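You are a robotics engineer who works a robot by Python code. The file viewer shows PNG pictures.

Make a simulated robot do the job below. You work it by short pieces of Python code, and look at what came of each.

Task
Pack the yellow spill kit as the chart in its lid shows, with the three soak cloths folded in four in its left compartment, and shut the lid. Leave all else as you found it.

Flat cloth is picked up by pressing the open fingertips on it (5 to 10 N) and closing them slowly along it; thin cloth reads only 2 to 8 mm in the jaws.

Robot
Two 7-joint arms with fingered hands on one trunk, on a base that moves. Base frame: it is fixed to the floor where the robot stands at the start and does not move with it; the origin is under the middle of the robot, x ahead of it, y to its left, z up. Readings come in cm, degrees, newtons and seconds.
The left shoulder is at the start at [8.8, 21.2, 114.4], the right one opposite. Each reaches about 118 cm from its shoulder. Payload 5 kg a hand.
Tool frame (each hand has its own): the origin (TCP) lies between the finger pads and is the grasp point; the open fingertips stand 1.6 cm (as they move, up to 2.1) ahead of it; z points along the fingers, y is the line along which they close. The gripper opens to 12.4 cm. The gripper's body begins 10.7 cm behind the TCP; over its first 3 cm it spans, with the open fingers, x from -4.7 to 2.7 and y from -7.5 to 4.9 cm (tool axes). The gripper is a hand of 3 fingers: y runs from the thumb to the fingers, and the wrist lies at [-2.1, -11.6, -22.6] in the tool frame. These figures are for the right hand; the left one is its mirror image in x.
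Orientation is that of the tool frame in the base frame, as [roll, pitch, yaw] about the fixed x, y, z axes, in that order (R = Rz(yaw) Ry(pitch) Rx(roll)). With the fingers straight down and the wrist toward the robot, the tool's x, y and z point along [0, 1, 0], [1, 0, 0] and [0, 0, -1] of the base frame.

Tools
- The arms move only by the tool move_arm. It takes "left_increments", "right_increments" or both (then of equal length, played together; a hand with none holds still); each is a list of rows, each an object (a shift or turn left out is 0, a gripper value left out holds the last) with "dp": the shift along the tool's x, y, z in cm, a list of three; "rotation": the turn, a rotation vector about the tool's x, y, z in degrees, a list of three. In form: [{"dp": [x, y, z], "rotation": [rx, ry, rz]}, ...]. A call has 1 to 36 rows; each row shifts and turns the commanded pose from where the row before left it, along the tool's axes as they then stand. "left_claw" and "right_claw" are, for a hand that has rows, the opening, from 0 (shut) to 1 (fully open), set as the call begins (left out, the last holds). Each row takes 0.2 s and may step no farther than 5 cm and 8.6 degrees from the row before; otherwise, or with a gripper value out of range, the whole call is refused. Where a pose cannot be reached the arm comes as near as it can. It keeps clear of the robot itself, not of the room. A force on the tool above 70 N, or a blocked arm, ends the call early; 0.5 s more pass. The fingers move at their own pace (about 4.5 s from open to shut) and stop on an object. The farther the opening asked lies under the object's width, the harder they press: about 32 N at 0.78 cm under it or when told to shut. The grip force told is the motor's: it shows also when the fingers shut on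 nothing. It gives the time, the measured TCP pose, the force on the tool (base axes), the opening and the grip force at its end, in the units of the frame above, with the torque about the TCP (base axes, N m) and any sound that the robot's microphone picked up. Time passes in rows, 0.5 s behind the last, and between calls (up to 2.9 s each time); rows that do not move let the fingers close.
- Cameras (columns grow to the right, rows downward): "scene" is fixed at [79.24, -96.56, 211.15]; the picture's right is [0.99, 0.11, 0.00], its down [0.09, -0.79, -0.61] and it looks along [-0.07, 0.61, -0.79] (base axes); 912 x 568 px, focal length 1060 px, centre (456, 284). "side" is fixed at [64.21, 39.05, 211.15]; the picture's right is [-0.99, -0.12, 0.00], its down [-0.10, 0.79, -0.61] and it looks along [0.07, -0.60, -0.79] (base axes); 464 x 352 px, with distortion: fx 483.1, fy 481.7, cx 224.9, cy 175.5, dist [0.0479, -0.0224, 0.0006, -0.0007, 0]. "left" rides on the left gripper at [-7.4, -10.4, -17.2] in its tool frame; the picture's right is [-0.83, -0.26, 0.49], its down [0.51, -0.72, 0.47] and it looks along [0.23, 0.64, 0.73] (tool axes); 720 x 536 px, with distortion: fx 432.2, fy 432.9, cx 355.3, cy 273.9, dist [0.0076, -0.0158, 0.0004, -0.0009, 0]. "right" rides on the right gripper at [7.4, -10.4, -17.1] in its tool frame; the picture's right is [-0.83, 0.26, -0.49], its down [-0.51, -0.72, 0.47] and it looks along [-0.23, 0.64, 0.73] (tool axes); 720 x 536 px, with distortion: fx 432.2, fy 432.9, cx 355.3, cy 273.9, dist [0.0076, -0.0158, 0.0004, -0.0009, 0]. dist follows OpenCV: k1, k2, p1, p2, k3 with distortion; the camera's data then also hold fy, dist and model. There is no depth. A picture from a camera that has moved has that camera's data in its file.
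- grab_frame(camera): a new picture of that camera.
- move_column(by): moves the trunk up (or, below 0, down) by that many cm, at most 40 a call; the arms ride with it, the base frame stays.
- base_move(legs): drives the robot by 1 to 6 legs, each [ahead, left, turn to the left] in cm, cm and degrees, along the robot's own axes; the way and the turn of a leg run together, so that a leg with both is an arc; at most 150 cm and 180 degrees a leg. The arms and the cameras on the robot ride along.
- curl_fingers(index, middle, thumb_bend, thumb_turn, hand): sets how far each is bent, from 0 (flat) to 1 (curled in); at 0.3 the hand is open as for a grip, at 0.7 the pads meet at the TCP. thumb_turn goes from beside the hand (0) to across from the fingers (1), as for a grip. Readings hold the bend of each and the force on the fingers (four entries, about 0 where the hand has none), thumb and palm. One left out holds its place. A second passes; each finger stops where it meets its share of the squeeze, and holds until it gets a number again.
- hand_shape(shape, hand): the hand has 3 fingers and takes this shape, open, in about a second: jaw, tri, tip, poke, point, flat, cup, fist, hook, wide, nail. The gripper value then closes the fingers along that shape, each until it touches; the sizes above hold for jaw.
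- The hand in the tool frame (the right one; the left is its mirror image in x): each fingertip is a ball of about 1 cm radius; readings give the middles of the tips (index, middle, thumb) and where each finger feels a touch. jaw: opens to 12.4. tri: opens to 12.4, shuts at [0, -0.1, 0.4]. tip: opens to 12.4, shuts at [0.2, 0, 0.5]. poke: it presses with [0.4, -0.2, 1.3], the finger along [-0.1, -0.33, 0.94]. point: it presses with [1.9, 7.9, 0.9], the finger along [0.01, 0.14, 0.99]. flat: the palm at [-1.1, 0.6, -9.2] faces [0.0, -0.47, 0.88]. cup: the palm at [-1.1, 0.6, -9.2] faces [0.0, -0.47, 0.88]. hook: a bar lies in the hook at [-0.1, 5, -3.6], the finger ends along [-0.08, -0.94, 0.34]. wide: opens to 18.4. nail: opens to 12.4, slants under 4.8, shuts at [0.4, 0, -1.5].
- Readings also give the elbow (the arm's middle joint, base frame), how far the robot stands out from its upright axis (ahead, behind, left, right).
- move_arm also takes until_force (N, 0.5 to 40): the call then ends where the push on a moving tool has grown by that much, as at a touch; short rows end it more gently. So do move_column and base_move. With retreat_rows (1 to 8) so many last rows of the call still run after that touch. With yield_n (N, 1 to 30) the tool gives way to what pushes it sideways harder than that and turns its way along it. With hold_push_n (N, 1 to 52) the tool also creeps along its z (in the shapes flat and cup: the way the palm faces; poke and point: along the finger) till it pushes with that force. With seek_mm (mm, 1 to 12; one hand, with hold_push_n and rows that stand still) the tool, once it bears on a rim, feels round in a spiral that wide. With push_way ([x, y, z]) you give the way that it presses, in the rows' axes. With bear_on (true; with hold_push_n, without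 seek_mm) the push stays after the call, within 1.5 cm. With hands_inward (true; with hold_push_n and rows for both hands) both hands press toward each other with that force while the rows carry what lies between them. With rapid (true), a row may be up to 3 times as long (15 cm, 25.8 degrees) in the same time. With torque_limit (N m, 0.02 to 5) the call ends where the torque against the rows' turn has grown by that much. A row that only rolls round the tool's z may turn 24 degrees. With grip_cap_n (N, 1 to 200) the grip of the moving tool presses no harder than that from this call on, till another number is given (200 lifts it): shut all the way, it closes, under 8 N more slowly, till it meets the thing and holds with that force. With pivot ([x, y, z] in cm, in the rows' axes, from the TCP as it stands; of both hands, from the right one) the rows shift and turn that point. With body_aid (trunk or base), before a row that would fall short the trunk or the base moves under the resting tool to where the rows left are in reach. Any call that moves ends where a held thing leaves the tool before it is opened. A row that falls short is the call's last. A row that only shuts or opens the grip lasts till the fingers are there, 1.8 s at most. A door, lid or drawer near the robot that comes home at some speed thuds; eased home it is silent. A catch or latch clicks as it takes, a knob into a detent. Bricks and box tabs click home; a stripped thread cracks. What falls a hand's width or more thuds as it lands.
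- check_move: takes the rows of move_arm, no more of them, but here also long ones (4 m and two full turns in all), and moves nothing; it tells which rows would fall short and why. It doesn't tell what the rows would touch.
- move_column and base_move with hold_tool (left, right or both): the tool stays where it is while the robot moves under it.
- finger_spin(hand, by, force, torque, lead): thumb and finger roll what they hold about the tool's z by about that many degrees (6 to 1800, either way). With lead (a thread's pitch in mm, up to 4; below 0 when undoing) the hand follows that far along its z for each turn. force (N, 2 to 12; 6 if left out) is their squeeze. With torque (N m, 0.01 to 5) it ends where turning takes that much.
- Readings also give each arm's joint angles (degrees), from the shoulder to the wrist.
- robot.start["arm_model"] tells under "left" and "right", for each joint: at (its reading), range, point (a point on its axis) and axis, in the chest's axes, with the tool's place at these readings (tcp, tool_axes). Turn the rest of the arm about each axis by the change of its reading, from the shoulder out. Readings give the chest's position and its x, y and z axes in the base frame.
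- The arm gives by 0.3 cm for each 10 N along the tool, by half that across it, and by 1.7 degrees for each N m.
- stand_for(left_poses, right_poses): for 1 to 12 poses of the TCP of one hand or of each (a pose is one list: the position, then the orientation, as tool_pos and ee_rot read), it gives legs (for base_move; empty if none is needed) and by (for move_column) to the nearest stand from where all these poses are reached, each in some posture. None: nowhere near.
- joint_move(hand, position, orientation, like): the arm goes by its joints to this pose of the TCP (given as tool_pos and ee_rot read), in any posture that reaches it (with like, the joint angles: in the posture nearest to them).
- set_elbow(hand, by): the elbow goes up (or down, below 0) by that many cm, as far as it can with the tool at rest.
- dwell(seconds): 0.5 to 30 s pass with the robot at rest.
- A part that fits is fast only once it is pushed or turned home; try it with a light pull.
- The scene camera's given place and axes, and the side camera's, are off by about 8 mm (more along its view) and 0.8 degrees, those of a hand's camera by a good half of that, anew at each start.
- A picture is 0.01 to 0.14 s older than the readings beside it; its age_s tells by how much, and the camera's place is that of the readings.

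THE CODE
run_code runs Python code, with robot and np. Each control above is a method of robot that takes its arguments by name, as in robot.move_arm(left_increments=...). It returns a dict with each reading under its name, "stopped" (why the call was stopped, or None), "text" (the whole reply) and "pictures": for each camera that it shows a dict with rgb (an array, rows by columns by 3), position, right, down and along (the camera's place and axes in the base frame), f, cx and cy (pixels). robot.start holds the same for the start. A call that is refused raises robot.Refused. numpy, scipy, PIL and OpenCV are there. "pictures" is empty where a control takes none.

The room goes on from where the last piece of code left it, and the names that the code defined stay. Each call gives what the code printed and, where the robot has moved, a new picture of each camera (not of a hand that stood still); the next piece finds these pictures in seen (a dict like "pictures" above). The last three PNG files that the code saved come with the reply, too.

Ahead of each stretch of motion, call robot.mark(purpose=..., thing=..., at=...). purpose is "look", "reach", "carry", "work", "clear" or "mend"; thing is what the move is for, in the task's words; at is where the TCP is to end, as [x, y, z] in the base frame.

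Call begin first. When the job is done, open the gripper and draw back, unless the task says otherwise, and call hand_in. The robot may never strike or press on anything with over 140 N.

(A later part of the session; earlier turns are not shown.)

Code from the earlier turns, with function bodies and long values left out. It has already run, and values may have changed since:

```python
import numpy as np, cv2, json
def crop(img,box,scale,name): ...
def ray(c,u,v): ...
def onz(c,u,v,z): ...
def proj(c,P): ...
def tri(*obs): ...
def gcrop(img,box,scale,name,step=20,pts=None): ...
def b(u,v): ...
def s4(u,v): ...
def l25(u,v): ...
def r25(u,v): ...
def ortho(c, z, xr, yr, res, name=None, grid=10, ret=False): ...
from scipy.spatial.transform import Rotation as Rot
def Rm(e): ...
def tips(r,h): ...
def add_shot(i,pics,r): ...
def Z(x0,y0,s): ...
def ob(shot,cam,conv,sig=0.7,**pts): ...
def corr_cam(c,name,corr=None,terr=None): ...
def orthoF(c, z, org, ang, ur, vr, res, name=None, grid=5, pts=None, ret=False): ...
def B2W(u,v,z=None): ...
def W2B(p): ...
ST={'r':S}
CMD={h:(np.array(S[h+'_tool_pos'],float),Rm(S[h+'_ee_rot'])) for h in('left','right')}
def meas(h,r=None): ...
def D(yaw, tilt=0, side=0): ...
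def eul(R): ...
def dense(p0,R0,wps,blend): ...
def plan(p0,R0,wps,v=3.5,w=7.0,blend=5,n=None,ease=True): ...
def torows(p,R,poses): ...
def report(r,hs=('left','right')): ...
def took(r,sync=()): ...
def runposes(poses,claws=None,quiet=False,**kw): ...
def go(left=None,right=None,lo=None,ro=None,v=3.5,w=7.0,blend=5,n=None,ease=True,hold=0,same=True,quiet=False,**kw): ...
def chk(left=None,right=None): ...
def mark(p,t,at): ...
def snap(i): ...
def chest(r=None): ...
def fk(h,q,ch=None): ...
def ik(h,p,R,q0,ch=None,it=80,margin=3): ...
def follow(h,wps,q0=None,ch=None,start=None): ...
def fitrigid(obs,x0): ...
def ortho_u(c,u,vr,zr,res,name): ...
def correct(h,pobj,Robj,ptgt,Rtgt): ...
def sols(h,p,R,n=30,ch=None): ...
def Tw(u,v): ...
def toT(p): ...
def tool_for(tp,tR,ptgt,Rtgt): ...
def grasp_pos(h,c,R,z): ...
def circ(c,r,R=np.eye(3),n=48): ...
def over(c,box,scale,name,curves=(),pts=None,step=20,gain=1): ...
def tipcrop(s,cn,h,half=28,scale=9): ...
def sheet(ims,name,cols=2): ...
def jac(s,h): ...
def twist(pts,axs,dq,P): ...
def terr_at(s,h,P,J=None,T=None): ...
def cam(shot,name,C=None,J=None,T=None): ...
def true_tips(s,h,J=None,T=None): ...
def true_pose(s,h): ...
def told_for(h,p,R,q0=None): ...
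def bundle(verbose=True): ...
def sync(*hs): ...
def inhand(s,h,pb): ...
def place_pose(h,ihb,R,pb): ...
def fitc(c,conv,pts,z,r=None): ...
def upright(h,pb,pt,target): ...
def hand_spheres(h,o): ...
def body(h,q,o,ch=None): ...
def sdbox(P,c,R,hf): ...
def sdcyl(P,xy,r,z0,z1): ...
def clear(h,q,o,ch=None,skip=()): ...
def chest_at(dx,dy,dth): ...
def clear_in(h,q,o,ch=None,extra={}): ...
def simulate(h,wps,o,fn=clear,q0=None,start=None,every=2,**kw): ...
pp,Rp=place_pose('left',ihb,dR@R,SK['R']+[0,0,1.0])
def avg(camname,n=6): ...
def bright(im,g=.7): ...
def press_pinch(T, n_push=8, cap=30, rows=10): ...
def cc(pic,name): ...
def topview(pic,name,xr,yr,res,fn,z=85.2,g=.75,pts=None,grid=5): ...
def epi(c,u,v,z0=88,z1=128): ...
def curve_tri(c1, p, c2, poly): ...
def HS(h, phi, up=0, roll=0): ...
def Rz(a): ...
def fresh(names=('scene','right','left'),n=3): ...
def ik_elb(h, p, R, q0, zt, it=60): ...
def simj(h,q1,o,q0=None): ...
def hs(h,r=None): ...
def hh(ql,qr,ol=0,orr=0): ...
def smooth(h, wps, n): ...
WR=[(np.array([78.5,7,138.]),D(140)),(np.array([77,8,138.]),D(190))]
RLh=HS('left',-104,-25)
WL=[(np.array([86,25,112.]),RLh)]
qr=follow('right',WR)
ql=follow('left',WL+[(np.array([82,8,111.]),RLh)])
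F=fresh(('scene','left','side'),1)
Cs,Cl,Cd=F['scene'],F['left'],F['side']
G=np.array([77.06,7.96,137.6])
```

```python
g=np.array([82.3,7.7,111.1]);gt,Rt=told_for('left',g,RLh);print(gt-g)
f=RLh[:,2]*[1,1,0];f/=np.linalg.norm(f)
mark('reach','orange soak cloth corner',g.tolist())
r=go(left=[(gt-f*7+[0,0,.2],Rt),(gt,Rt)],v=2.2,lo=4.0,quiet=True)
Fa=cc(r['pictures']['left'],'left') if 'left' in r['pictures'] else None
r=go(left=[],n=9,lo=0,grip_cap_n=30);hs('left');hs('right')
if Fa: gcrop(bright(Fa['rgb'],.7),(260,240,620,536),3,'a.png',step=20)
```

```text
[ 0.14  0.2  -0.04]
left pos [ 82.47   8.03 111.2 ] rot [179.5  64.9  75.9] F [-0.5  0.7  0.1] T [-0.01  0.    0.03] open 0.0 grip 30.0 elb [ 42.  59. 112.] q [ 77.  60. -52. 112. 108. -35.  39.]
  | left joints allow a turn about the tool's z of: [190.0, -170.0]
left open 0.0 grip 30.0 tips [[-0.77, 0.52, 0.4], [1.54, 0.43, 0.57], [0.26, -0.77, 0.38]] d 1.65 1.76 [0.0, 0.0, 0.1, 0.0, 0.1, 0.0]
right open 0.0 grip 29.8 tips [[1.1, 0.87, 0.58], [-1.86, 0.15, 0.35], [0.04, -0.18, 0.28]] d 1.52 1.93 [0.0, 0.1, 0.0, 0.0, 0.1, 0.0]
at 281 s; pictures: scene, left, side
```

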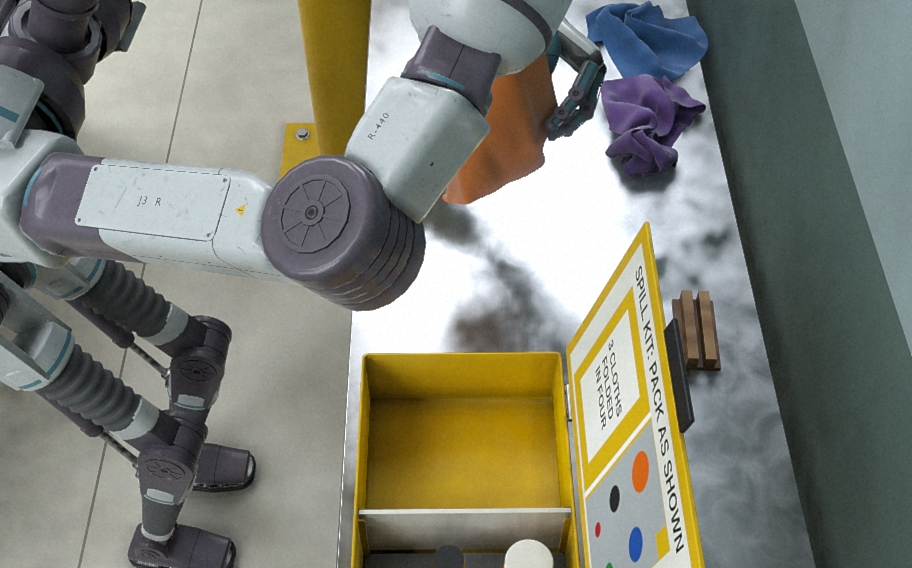

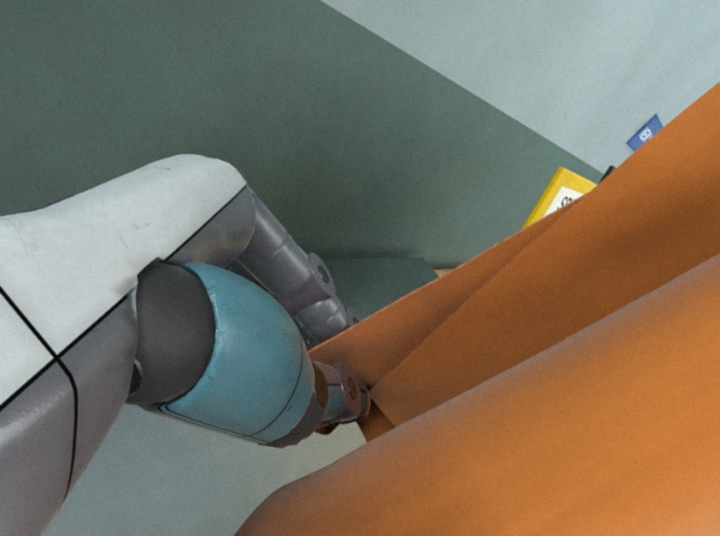

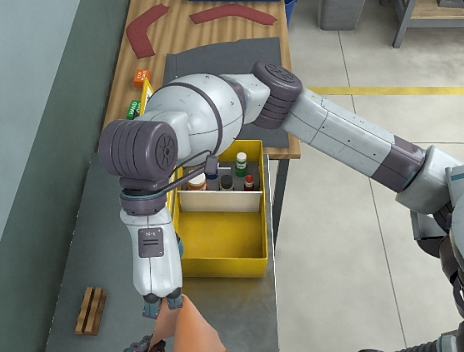

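```python
def sim2(WL,WR,ql=None,qr=None,ol=0,orr=0,every=1,verbose=True):
    # WL, WR: equal lists of poses (dense)
    ql=np.array(ql if ql is not None else ST['r']['left_joint angles'],float);qr=np.array(qr if qr is not None else ST['r']['right_joint angles'],float)
    worst={}
    for i,((pl,Rl),(pr,Rr)) in enumerate(zip(WL,WR)):
        ql,el,ptl=ik('left',pl,Rl,ql,it=25);qr,er,ptr=ik('right',pr,Rr,qr,it=25)
        cl={'L'+k:v for k,v in clear('left',ql,ol).items()};cl.update({'R'+k:v for k,v in clear('right',qr,orr).items()})
        cl['hh']=hh(ql,qr,ol,orr);cl['ikL']=-round(el,1);cl['ikR']=-round(er,1)
        for k,v in cl.items():
            if v<worst.get(k,(99,))[0]: worst[k]=(float(v),i)
        if verbose and (i%every==0 or i==len(WL)-1): print(i,'L',pl.round(0),ql.round(0),ptl[3].round(0),'R',pr.round(0),qr.round(0),ptr[3].round(0),'hh',cl['hh'])
    print({k:v for k,v in worst.items() if v[0]<8});return ql,qr
def slerp(A,B,t): return A@Rot.from_rotvec(Rot.from_matrix(A.T@B).as_rotvec()*t).as_matrix()
def spread_path(c1,t_az,yawR,yawL,n=26,dist=26.3,RR=None,RL_=None):
    pr,Rr=CMD['right'];pl,Rl=CMD['left'];c0=(pr+pl)/2;d0=(pl-pr);L0=np.linalg.norm(d0);d0=d0/L0
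    d1=np.array([np.cos(np.radians(t_az)),np.sin(np.radians(t_az)),0]);ax=np.cross(d0,d1);ang=np.arcsin(np.linalg.norm(ax)) if d0@d1>0 else np.pi-np.arcsin(np.linalg.norm(ax));ax/=np.linalg.norm(ax)
    t=np.arange(1,n+1)/n;s=.25*t+.75*(10*t**3-15*t**4+6*t**5);A=[];B=[]
    for x in s:
        d=Rot.from_rotvec(ax*ang*x).apply(d0)*(L0+(dist-L0)*min(1,x*4));c=c0+(np.array(c1)-c0)*x
        A.append((c+d/2,slerp(Rl,RL_ if RL_ is not None else D(yawL),x)));B.append((c-d/2,slerp(Rr,RR if RR is not None else D(yawR),x)))
    return A,B
for taz,yr,yl in[(-10,255,-10),(0,260,-10)]:
    A,B=spread_path([77,10,120],taz,yr,yl)
    dz=[np.array([0,.4*k,-k]) for k in range(2,17,2)]+[np.array([0,6.4-1.0*k,-16-k]) for k in range(2,17,2)]
    A+= [(A[-1][0]+d,A[-1][1]) for d in dz];B+=[(B[-1][0]+d,B[-1][1]) for d in dz]
    sim2(A,B,every=6)
```

```text
0 L [ 83.   8. 111.] [ 77.  60. -52. 111. 109. -36.  37.] [ 43.  59. 112.] R [ 77.   8. 138.] [130.  22. -68.  86. 121. -85. -27.] [ 64. -38. 139.] hh 15.0
6 L [ 85.   8. 112.] [ 80.  54. -49. 103. 114. -49.  19.] [ 47.  56. 111.] R [ 74.   9. 136.] [127.  21. -67.  88. 124. -87. -33.] [ 65. -37. 138.] hh 12.4
12 L [ 88.   7. 114.] [ 91.  42. -50.  87. 115. -73. -12.] [ 56.  49. 114.] R [ 68.  10. 131.] [122.  18. -66.  93. 128. -92. -47.] [ 66. -35. 133.] hh 13.5
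18 L [ 90.   8. 118.] [102.  34. -53.  79. 110. -90. -38.] [ 61.  43. 120.] R [ 65.  12. 124.] [116.  13. -67.  95. 129. -98. -62.] [ 68. -31. 129.] hh 10.7
24 L [ 90.   8. 120.] [106.  32. -55.  79. 107. -96. -48.] [ 62.  42. 122.] R [ 64.  12. 120.] [ 114.   11.  -68.   95.  128. -101.  -69.] [ 68. -29. 127.] hh 5.7
30 L [ 90.  12. 110.] [ 99.  37. -55.  82. 105. -92. -55.] [ 59.  46. 117.] R [ 64.  16. 110.] [108.   8. -74.  94. 120. -97. -73.] [ 68. -27. 121.] hh 5.3
36 L [90.  8. 98.] [ 91.  35. -59.  83. 100. -84. -58.] [ 59.  44. 112.] R [64. 13. 98.] [100.  14. -79.  98. 113. -93. -79.] [ 66. -31. 115.] hh 5.3
41 L [90. -2. 88.] [ 87.  27. -63.  78.  93. -76. -58.] [ 60.  38. 107.] R [64.  3. 88.] [ 93.  25. -83. 103. 107. -91. -88.] [ 62. -40. 110.] hh 5.4
{'Ltable': (1.5, 41), 'Rbox': (6.7, 41), 'Rtable': (1.5, 41), 'hh': (4.5, 33), 'ikL': (-0.0, 0), 'ikR': (-0.0, 0)}
0 L [ 83.   8. 111.] [ 77.  60. -52. 111. 109. -36.  37.] [ 43.  59. 112.] R [ 77.   8. 138.] [130.  22. -68.  86. 121. -85. -27.] [ 64. -38. 139.] hh 15.1
6 L [ 85.   8. 112.] [ 80.  54. -49. 103. 115. -49.  18.] [ 47.  56. 111.] R [ 74.   8. 136.] [127.  21. -67.  88. 124. -87. -34.] [ 65. -38. 137.] hh 13.1
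12 L [ 89.   9. 114.] [ 91.  43. -49.  86. 115. -74. -13.] [ 55.  49. 114.] R [ 68.   9. 131.] [121.  19. -65.  93. 129. -93. -49.] [ 66. -35. 133.] hh 15.5
18 L [ 90.  10. 118.] [102.  35. -52.  78. 110. -91. -39.] [ 61.  44. 120.] R [ 65.  10. 124.] [ 115.   14.  -66.   96.  130. -101.  -65.] [ 67. -32. 128.] hh 13.0
24 L [ 90.  10. 120.] [106.  34. -54.  79. 107. -97. -50.] [ 62.  43. 122.] R [ 64.  10. 120.] [ 113.   12.  -68.   97.  129. -105.  -73.] [ 68. -30. 126.] hh 8.3
30 L [ 90.  14. 110.] [ 98.  39. -55.  82. 105. -93. -57.] [ 59.  47. 117.] R [ 64.  14. 110.] [ 107.   10.  -73.   96.  121. -100.  -77.] [ 68. -28. 121.] hh 8.0
36 L [90. 10. 98.] [ 91.  37. -58.  82. 100. -85. -60.] [ 58.  45. 112.] R [64. 10. 98.] [ 99.  15. -79.  99. 113. -96. -83.] [ 66. -32. 114.] hh 8.0
41 L [90.  0. 88.] [ 86.  28. -62.  78.  94. -77. -59.] [ 60.  39. 107.] R [64.  0. 88.] [ 92.  27. -82. 104. 107. -95. -92.] [ 62. -42. 110.] hh 8.0
{'Ltable': (1.5, 41), 'Rbox': (6.4, 41), 'Rtable': (1.5, 41), 'hh': (7.3, 33), 'ikL': (-0.0, 0), 'ikR': (-0.0, 0)}
at 281 s; pictures: none, as the robot has not moved
```

```python
A,B=spread_path([77.5,9,119],0,260,-10,n=24,dist=26.5)
mark('work','orange soak cloth',A[-1][0].round(1).tolist())
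r=runposes({'left':A+[A[-1]]*2,'right':B+[B[-1]]*2});hs('left');hs('right')
```

```text
left pos [ 90.77   9.09 119.17] rot [-179.8   -0.2   -9.6] F [-0.1  0.3 -0.4] T [-0.09  0.05  0.06] open 0.0 grip 29.8 elb [ 62.  43. 122.] q [106.  33. -55.  78. 106. -96. -51.]
right pos [ 64.28   9.07 119.05] rot [179.9  -0.1 -99.9] F [-0.3  0.  -0.2] T [ 0.01 -0.03 -0.1 ] open 0.0 grip 29.6 elb [ 68. -31. 126.] q [ 112.   14.  -68.   97.  128. -105.  -75.]
  | left joints allow a turn about the tool's z of: [90.0, -40.0] | right joints allow a turn about the tool's z of: [270.0, -90.0]
left open 0.0 grip 29.8 tips [[-0.86, 0.3, 0.43], [1.06, 0.68, 0.7], [0.25, -0.64, 0.4]] d 1.45 1.58 [0.1, 0.0, 0.0, 0.0, 0.0, 0.1]
right open 0.0 grip 29.6 tips [[1.1, 0.87, 0.58], [-1.86, 0.15, 0.35], [-0.01, -0.26, 0.26]] d 1.62 1.9 [0.0, 0.0, 0.0, 0.0, 0.0, 0.0]
at 286 s; pictures: scene, right, left, side
```

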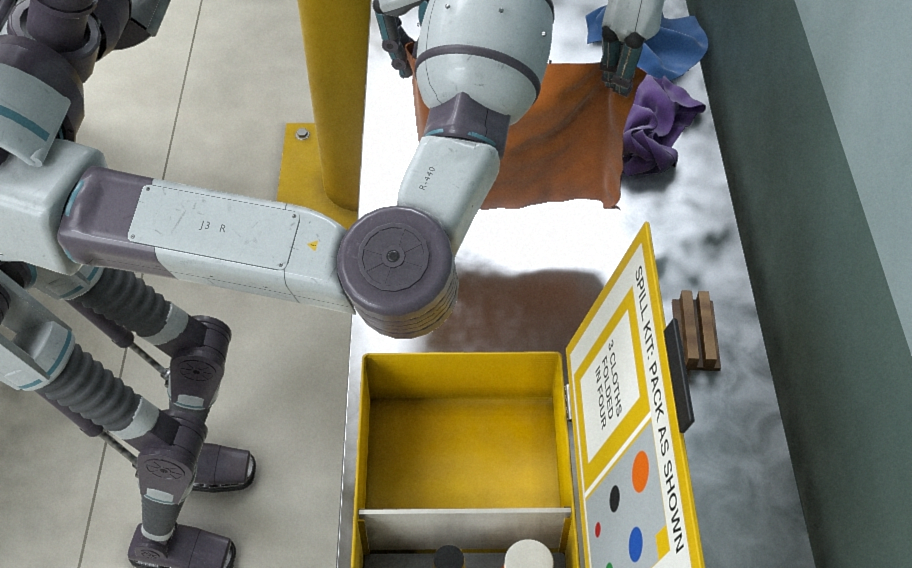

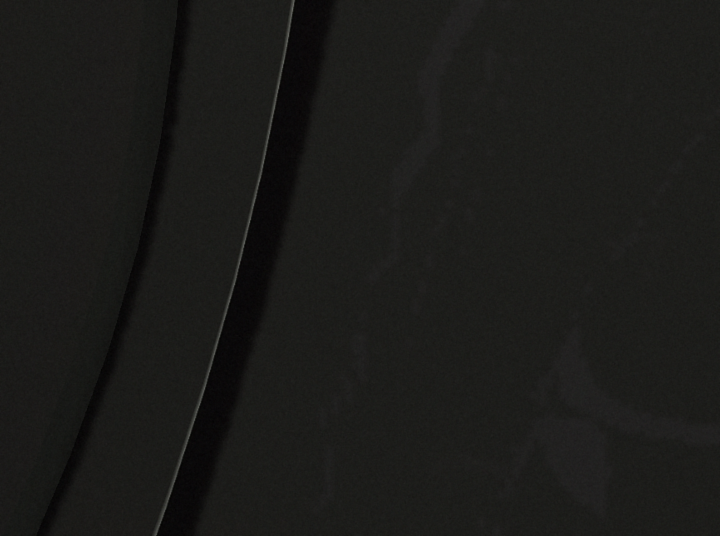

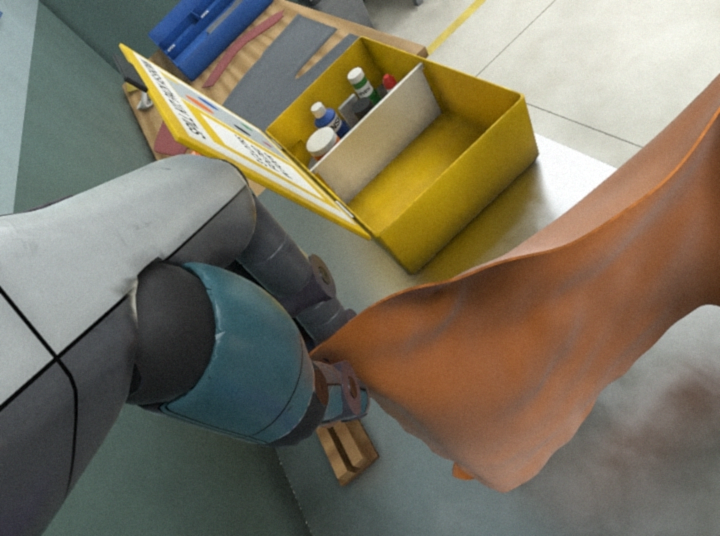

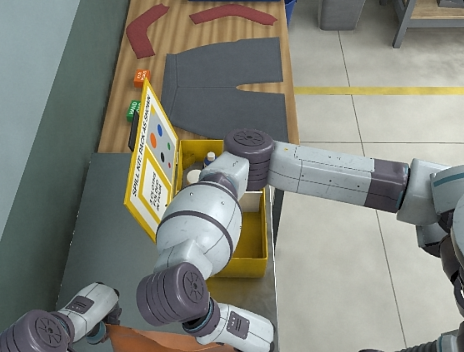

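```python
F=fresh(('scene','left','side'),1)
gcrop(bright(F['scene']['rgb'],.7),(370,20,670,230),4.5,'a.png',step=10)
gcrop(bright(F['left']['rgb'],.8),(280,60,720,536),2.5,'b.png',step=20)
gcrop(bright(F['side']['rgb'],.8),(70,290,290,352),6,'c.png',step=10)
def camclr(h,q):
    P,Q,pts,_=fk(h,q);c=P+Q@np.array([7.4 if h=='right' else -7.4,-10.4,-17.1]);el,wr=pts[3],pts[5]
    return round(min(np.linalg.norm(el+(wr-el)*t-c)-r_ for t,r_ in((.45,6.3),(.57,7),(.7,6.3),(.85,4.5)))-2.2,1)
print(camclr('right',ST['r']['right_joint angles']),camclr('left',ST['r']['left_joint angles']))
```

```text
-5.5 -2.2
at 290 s; pictures: a.png, b.png, c.png
```

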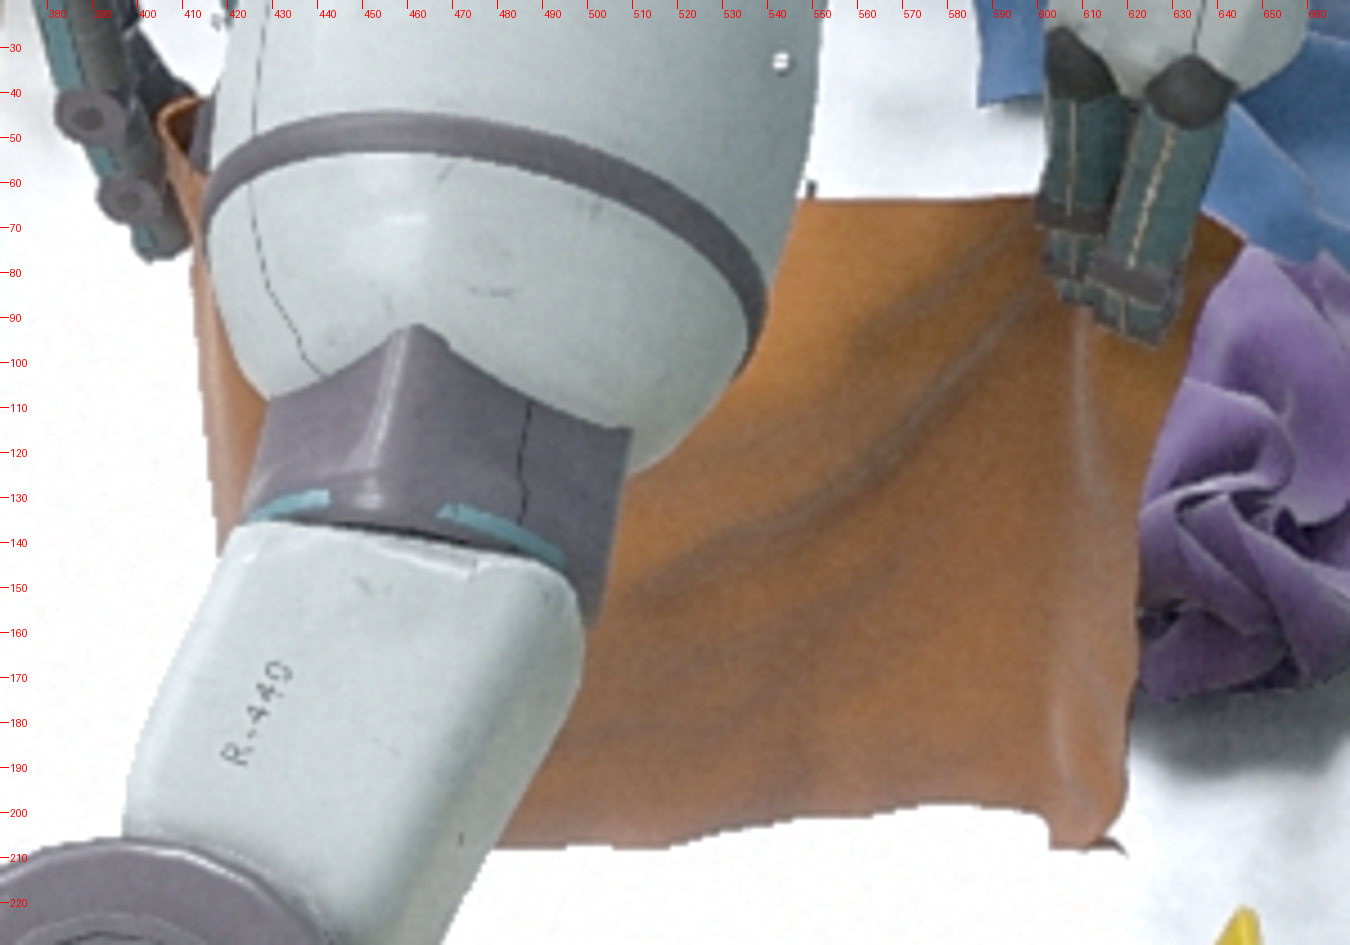

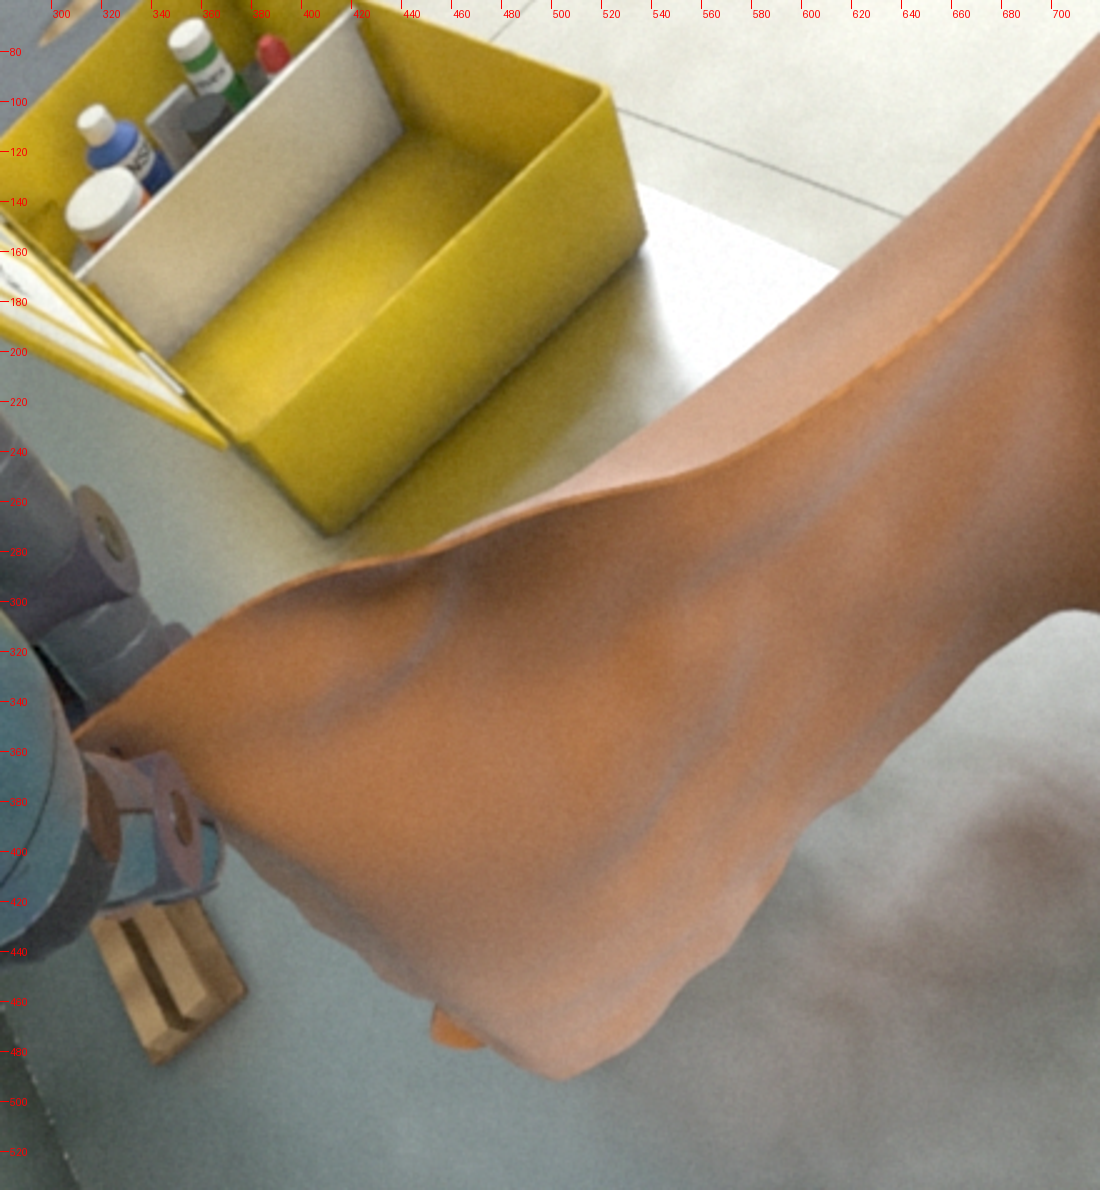

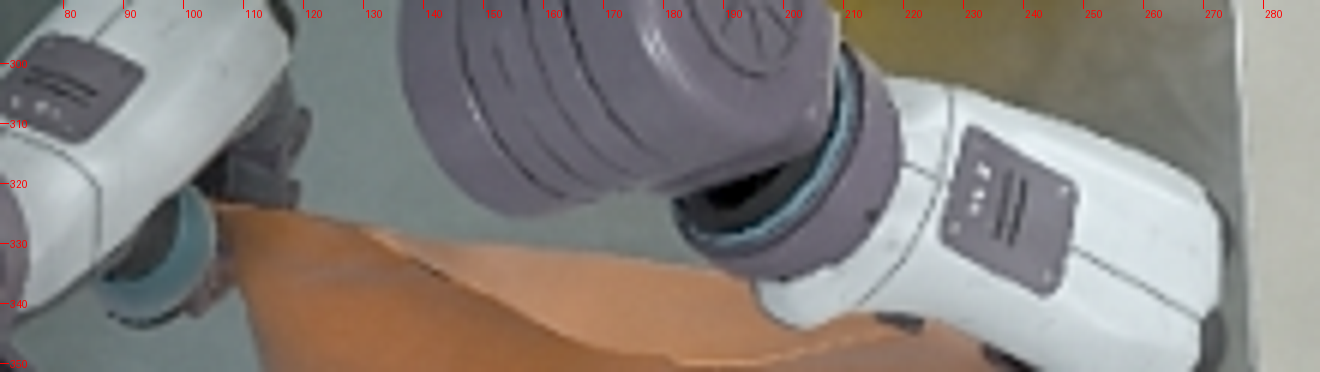

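```python
Cs,Cl=F['scene'],F['left']
print('C',tri((Cs,619,209),(Cl,453,474)),tri((Cs,619,209),(Cl,470,478)))
bot=[(503,491),(520,484),(540,470),(555,451),(572,438),(590,410),(603,388),(630,365),(660,336),(680,318),(700,305),(719,304)]
for p in [(600,200),(580,198),(550,201),(520,207),(490,208)]: print(p,curve_tri(Cs,p,Cl,bot))
o,d=ray(Cs,645,74);print('O5',[(o+d*(y-o[1])/d[1]).round(1) for y in(8,8.5,9)])
top=[(312,353),(345,323),(380,299),(410,287),(450,279),(500,260),(560,246),(600,224),(650,193),(690,152),(719,108)]
for p in [(598,62),(575,64),(550,64)]: print(p,curve_tri(Cs,p,Cl,top))
def Rt_(yaw,ax_tilt):
    # fingers-down pose at this yaw, then tipped about base x (positive: fingertips toward +y)
    return Rot.from_euler('x',ax_tilt,degrees=True).as_matrix()@D(yaw)
for yaw in(225,240,255):
  for tl in(0,20,35):
    q=np.array(ST['r']['right_joint angles']);out=[]
    for p in([64,10,112],[64,22,102],[64,6,88.5]):
        for p_,R_ in plan(*((CMD['right']) if not out else (pp,Rt_(yaw,tl))),[(np.array(p,float),Rt_(yaw,tl))],5,8,ease=False): q,e,pts=ik('right',p_,R_,q,it=25)
        pp=np.array(p,float);cl=clear('right',q,0);out.append((camclr('right',q),cl['box'],cl['table'],pts[3].round(0).tolist()))
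    print(yaw,tl,out)
```

```text
C (array([93.78,  8.43, 94.5 ]), [0.0, 0.0]) (array([93.37,  9.26, 93.45]), [0.53, 0.53])
(600, 200) (array([91.1 , 11.49, 92.8 ]), 0.05)
(580, 198) (array([88.18, 11.77, 92.63]), 0.01)
(550, 201) (array([83.72, 11.12, 92.2 ]), 0.0)
(520, 207) (array([79.31,  9.61, 92.05]), 0.01)
(490, 208) (array([74.81,  8.98, 92.06]), 0.02)
O5 [array([ 93.8,   8. , 120.7]), array([ 93.9,   8.5, 120.3]), array([ 93.9,   9. , 119.8])]
(598, 62) (array([ 87.75,   8.57, 121.69]), 0.0)
(575, 64) (array([ 84.9 ,   8.88, 120.85]), 0.0)
(550, 64) (array([ 81.75,   9.67, 119.91]), 0.0)
225 0 [(np.float64(0.1), 18.8, 25.5, [66.0, -38.0, 122.0]), (np.float64(1.2), 14.2, 15.5, [67.0, -28.0, 118.0]), (np.float64(1.0), 7.6, 2.0, [61.0, -43.0, 111.0])]
225 20 [(np.float64(1.1), 11.8, 23.3, [62.0, -44.0, 115.0]), (np.float64(2.0), 7.1, 15.5, [64.0, -34.0, 111.0]), (np.float64(1.9), 2.9, 2.0, [55.0, -48.0, 105.0])]
225 35 [(np.float64(1.8), 6.7, 17.6, [59.0, -46.0, 110.0]), (np.float64(2.6), 1.2, 12.6, [61.0, -37.0, 105.0]), (np.float64(2.6), -1.6, 1.8, [50.0, -50.0, 100.0])]
240 0 [(np.float64(-2.5), 18.3, 25.5, [66.0, -35.0, 122.0]), (np.float64(-1.4), 13.8, 15.5, [67.0, -25.0, 117.0]), (np.float64(-0.9), 7.0, 2.0, [62.0, -40.0, 111.0])]
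240 20 [(np.float64(-1.0), 12.0, 23.5, [63.0, -41.0, 115.0]), (np.float64(0.4), 7.4, 15.4, [65.0, -31.0, 111.0]), (np.float64(1.0), 3.4, 1.9, [57.0, -46.0, 105.0])]
240 35 [(np.float64(0.4), 6.7, 18.1, [60.0, -44.0, 110.0]), (np.float64(1.7), 1.9, 13.4, [62.0, -34.0, 105.0]), (np.float64(2.2), -0.5, 1.9, [52.0, -48.0, 101.0])]
255 0 [(np.float64(-4.5), 18.1, 25.5, [67.0, -32.0, 122.0]), (np.float64(-3.2), 13.8, 15.5, [67.0, -22.0, 117.0]), (np.float64(-2.0), 6.8, 2.0, [63.0, -37.0, 110.0])]
255 20 [(np.float64(-2.3), 12.5, 24.0, [65.0, -38.0, 116.0]), (np.float64(-0.8), 8.1, 15.3, [66.0, -28.0, 112.0]), (np.float64(0.6), 2.8, 1.8, [58.0, -43.0, 105.0])]
255 35 [(np.float64(-0.4), 7.5, 19.0, [62.0, -41.0, 111.0]), (np.float64(1.2), 3.0, 14.5, [63.0, -32.0, 106.0]), (np.float64(2.3), 0.8, 1.8, [54.0, -46.0, 101.0])]
at 290 s; pictures: none, as the robot has not moved
```

```python
def two(WL,WR,n,hold=0,**kw):
    A=smooth('left',WL,n);B=smooth('right',WR,n);return A+[A[-1]]*hold,B+[B[-1]]*hold
RRo=Rt_(250,20);RLo=D(-14)
A,B=two([(np.array([91.0,1,113.5]),RLo)],[(np.array([64.2,1,113.5]),RRo)],12,2)
ql,qr=sim2(A,B,verbose=False);print(camclr('right',qr),camclr('left',ql))
mark('work','orange soak cloth',[91,1,113.5])
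r=runposes({'left':A,'right':B});hs('left');hs('right')
```

```text
{'ikL': (-0.0, 0), 'ikR': (-0.0, 0)}
-2.7 -1.8
left pos [ 91.03   1.09 113.69] rot [-179.9   -0.1  -13.9] F [ 0.3  0.  -0.6] T [-0.05  0.11  0.04] open 0.0 grip 30.2 elb [ 64.  38. 120.] q [103.  27. -58.  77. 104. -92. -53.]
right pos [ 64.25   1.05 113.52] rot [ 172.8   18.5 -111.3] F [-0.8  0.  -0.2] T [-0.04 -0.08 -0.03] open 0.0 grip 30.1 elb [ 61. -46. 116.] q [ 98.  32. -60. 111. 126. -91. -82.]
  | left joints allow a turn about the tool's z of: [110.0, -80.0] | right joints allow a turn about the tool's z of: [230.0, -110.0]
left open 0.0 grip 30.2 tips [[-0.86, 0.3, 0.43], [1.06, 0.68, 0.7], [0.25, -0.64, 0.4]] d 1.45 1.58 [0.0, 0.0, 0.0, 0.1, 0.0, 0.1]
right open 0.0 grip 30.1 tips [[1.15, 1.03, 0.62], [-1.88, 0.18, 0.43], [0.12, -0.2, 0.27]] d 1.64 2.04 [0.0, 0.0, 0.0, 0.0, 0.0, 0.0]
at 293 s; pictures: scene, right, left, side
```

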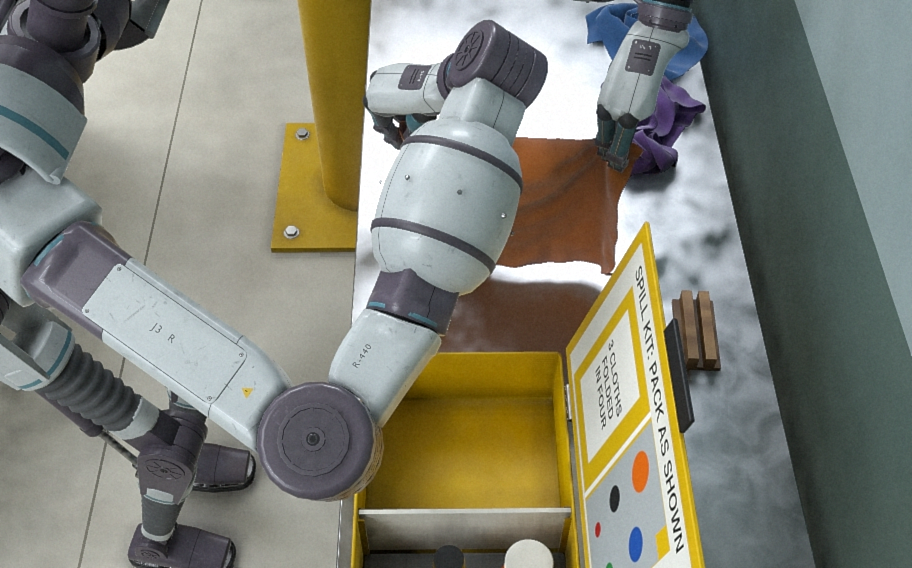

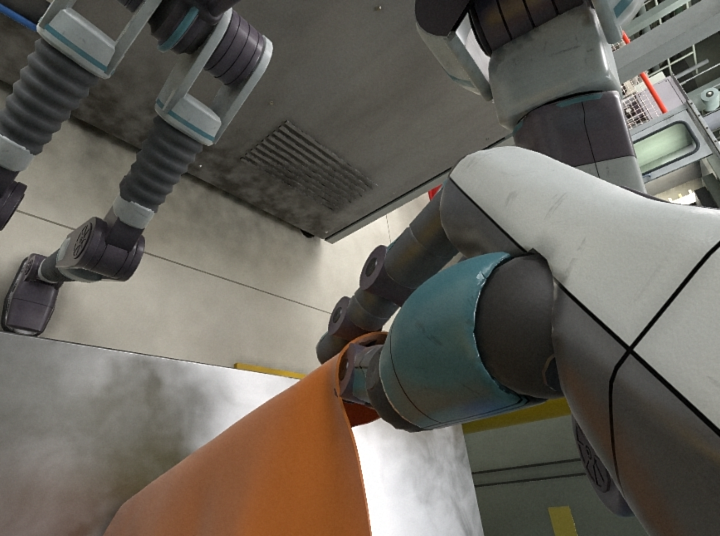

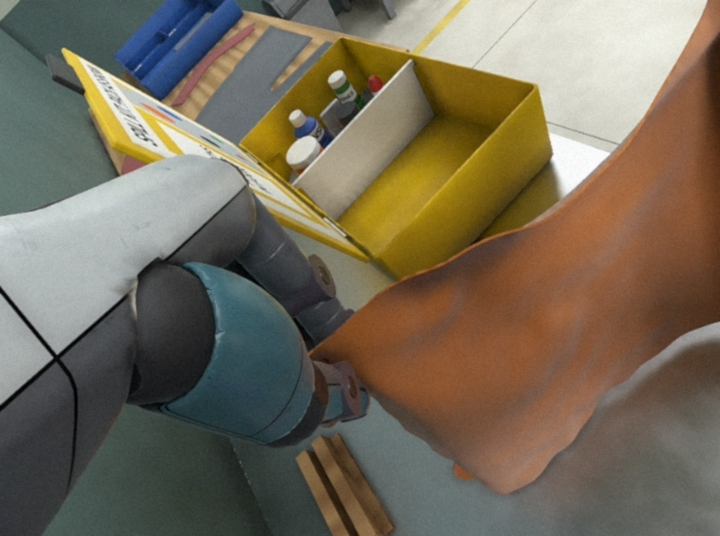

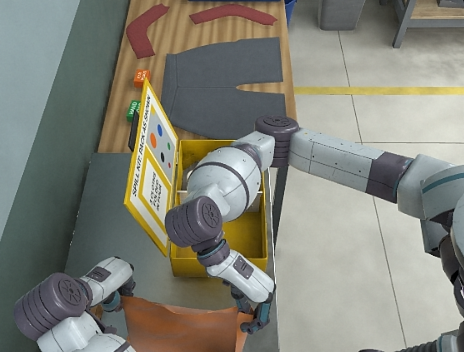

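```python
F=fresh(('scene','left','side'),1)
gcrop(bright(F['side']['rgb'],.75),(110,270,290,352),7,'c.png',step=10)
Cl=F['left']
print([onz(Cl,u,v,86.5).round(1).tolist() for u,v in[(455,475),(505,493),(545,470),(575,440),(605,392),(650,360),(690,332),(719,323)]])
print(proj(F['side'],[[62,1,113],[62,1,86.5],[62,6,86.5],[62,6,100]]).round(0))
```

```text
[[94.3, -0.4, 86.5], [91.5, 3.5, 86.5], [87.4, 4.1, 86.5], [83.7, 3.8, 86.5], [78.8, 2.5, 86.5], [74.1, 2.9, 86.5], [70.0, 3.2, 86.5], [67.9, 4.2, 86.5]]
[[257. 318.]
 [252. 358.]
 [250. 379.]
 [253. 362.]]
at 293 s; pictures: c.png
```

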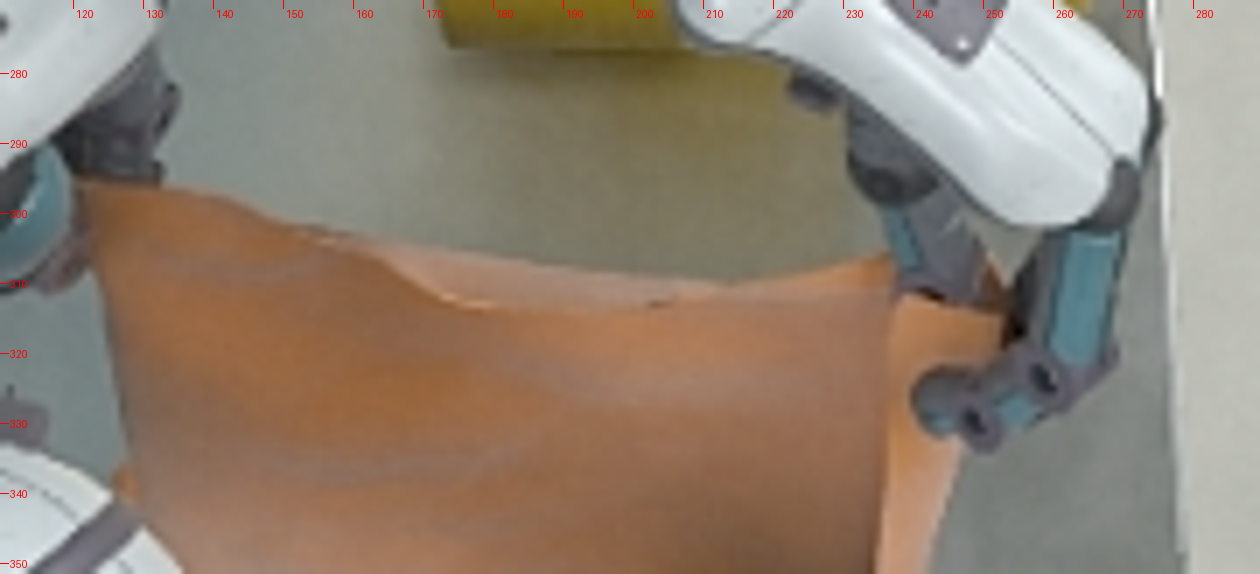

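```python
def both(ds,RL_=None,RR=None,n=12,hold=0,**kw):
    pl,Rl=CMD['left'];pr,Rr=CMD['right'];m=len(ds)
    WL=[(pl+np.array(d,float),Rl if RL_ is None else slerp(Rl,RL_,(i+1)/m)) for i,d in enumerate(ds)]
    WR=[(pr+np.array(d,float),Rr if RR is None else slerp(Rr,RR,(i+1)/m)) for i,d in enumerate(ds)]
    return two(WL,WR,n,hold)
A,B=both([(1.5,.7,-2.2),(5.5,4,-4.2),(6.5,11,-8)],RR=Rt_(255,12),n=16,hold=1)
ql,qr=sim2(A,B,verbose=False);print(camclr('right',qr),camclr('left',ql))
mark('work','orange soak cloth',A[-1][0].round(1).tolist())
r=runposes({'left':A,'right':B});hs('left');hs('right')
```

```text
{'Lwall': (5.5, 15), 'ikL': (-0.0, 0), 'ikR': (-0.0, 0)}
-2.7 -3.4
left pos [ 97.47  12.16 105.76] rot [-179.9   -0.1  -13.8] F [ 0.3  0.1 -0.8] T [-0.09  0.12  0.04] open 0.0 grip 30.1 elb [ 63.  40. 118.] q [100.  29. -57.  64. 102. -95. -70.]
right pos [ 70.73  12.04 105.52] rot [ 176.8   11.4 -105.1] F [-0.7 -0.1 -0.2] T [ 0.03 -0.08 -0.07] open 0.0 grip 30.6 elb [ 66. -33. 116.] q [100.  16. -69.  92. 116. -96. -89.]
  | left joints allow a turn about the tool's z of: [90.0, -60.0] | right joints allow a turn about the tool's z of: [240.0, -100.0]
  off target left [-0.03  0.16  0.26]
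left open 0.0 grip 30.1 tips [[-0.86, 0.3, 0.43], [1.06, 0.68, 0.7], [0.25, -0.64, 0.4]] d 1.45 1.58 [0.0, 0.0, 0.0, 0.1, 0.1, 0.0]
right open 0.0 grip 30.6 tips [[1.05, 0.87, 0.61], [-1.88, 0.18, 0.43], [0.12, -0.2, 0.27]] d 1.46 2.04 [0.0, 0.0, 0.1, 0.1, 0.0, 0.0]
at 297 s; pictures: scene, right, left, side
```

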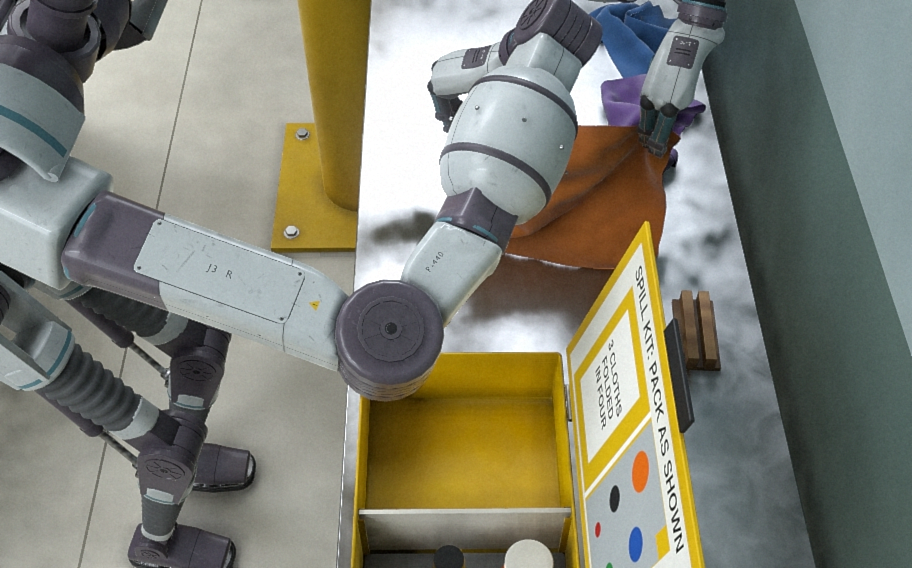

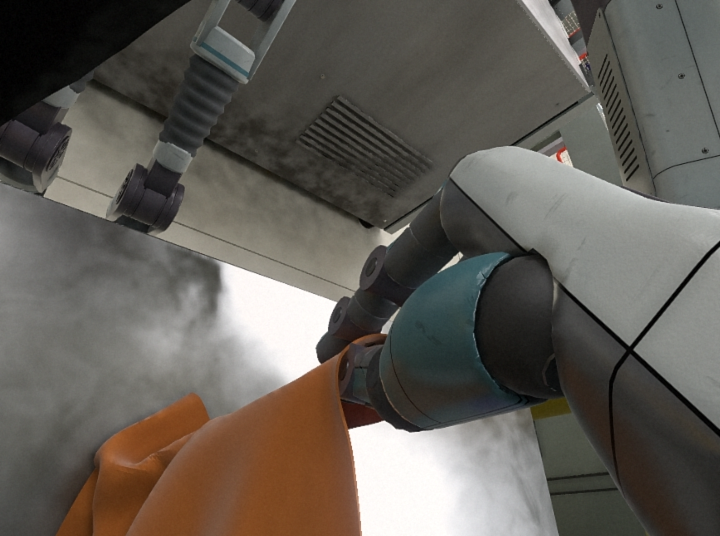

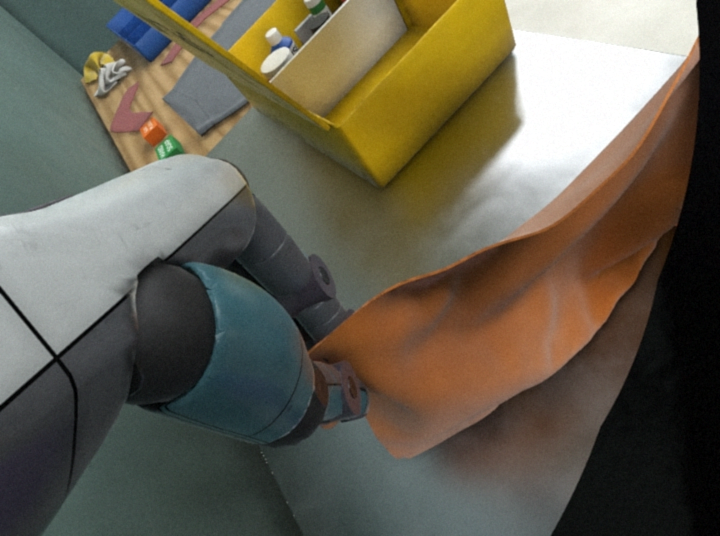

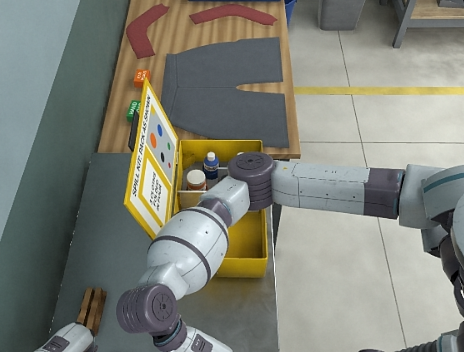

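```python
F=fresh(('scene','right'),1)
gcrop(bright(F['right']['rgb'],.7),(30,350,330,536),4.5,'a.png',step=10)
gcrop(bright(F['scene']['rgb'],.7),(470,110,700,290),6,'b.png',step=10)
Cr,Cs=F['right'],F['scene']
print([onz(Cr,u,v,85.2).round(1).tolist() for u,v in[(193,394),(209,420),(150,415),(105,440),(95,468),(75,500),(57,535)]])
print([onz(Cs,u,v,85.2).round(1).tolist() for u,v in[(505,255),(540,262),(580,268),(612,269)]])
```

```text
[[67.0, 12.3, 85.2], [68.7, 14.2, 85.2], [69.3, 9.6, 85.2], [71.6, 7.1, 85.2], [73.4, 7.1, 85.2], [75.4, 6.6, 85.2], [77.3, 6.3, 85.2]]
[[77.6, 5.7, 85.2], [83.0, 4.9, 85.2], [89.0, 4.3, 85.2], [93.9, 4.6, 85.2]]
at 297 s; pictures: a.png, b.png
```

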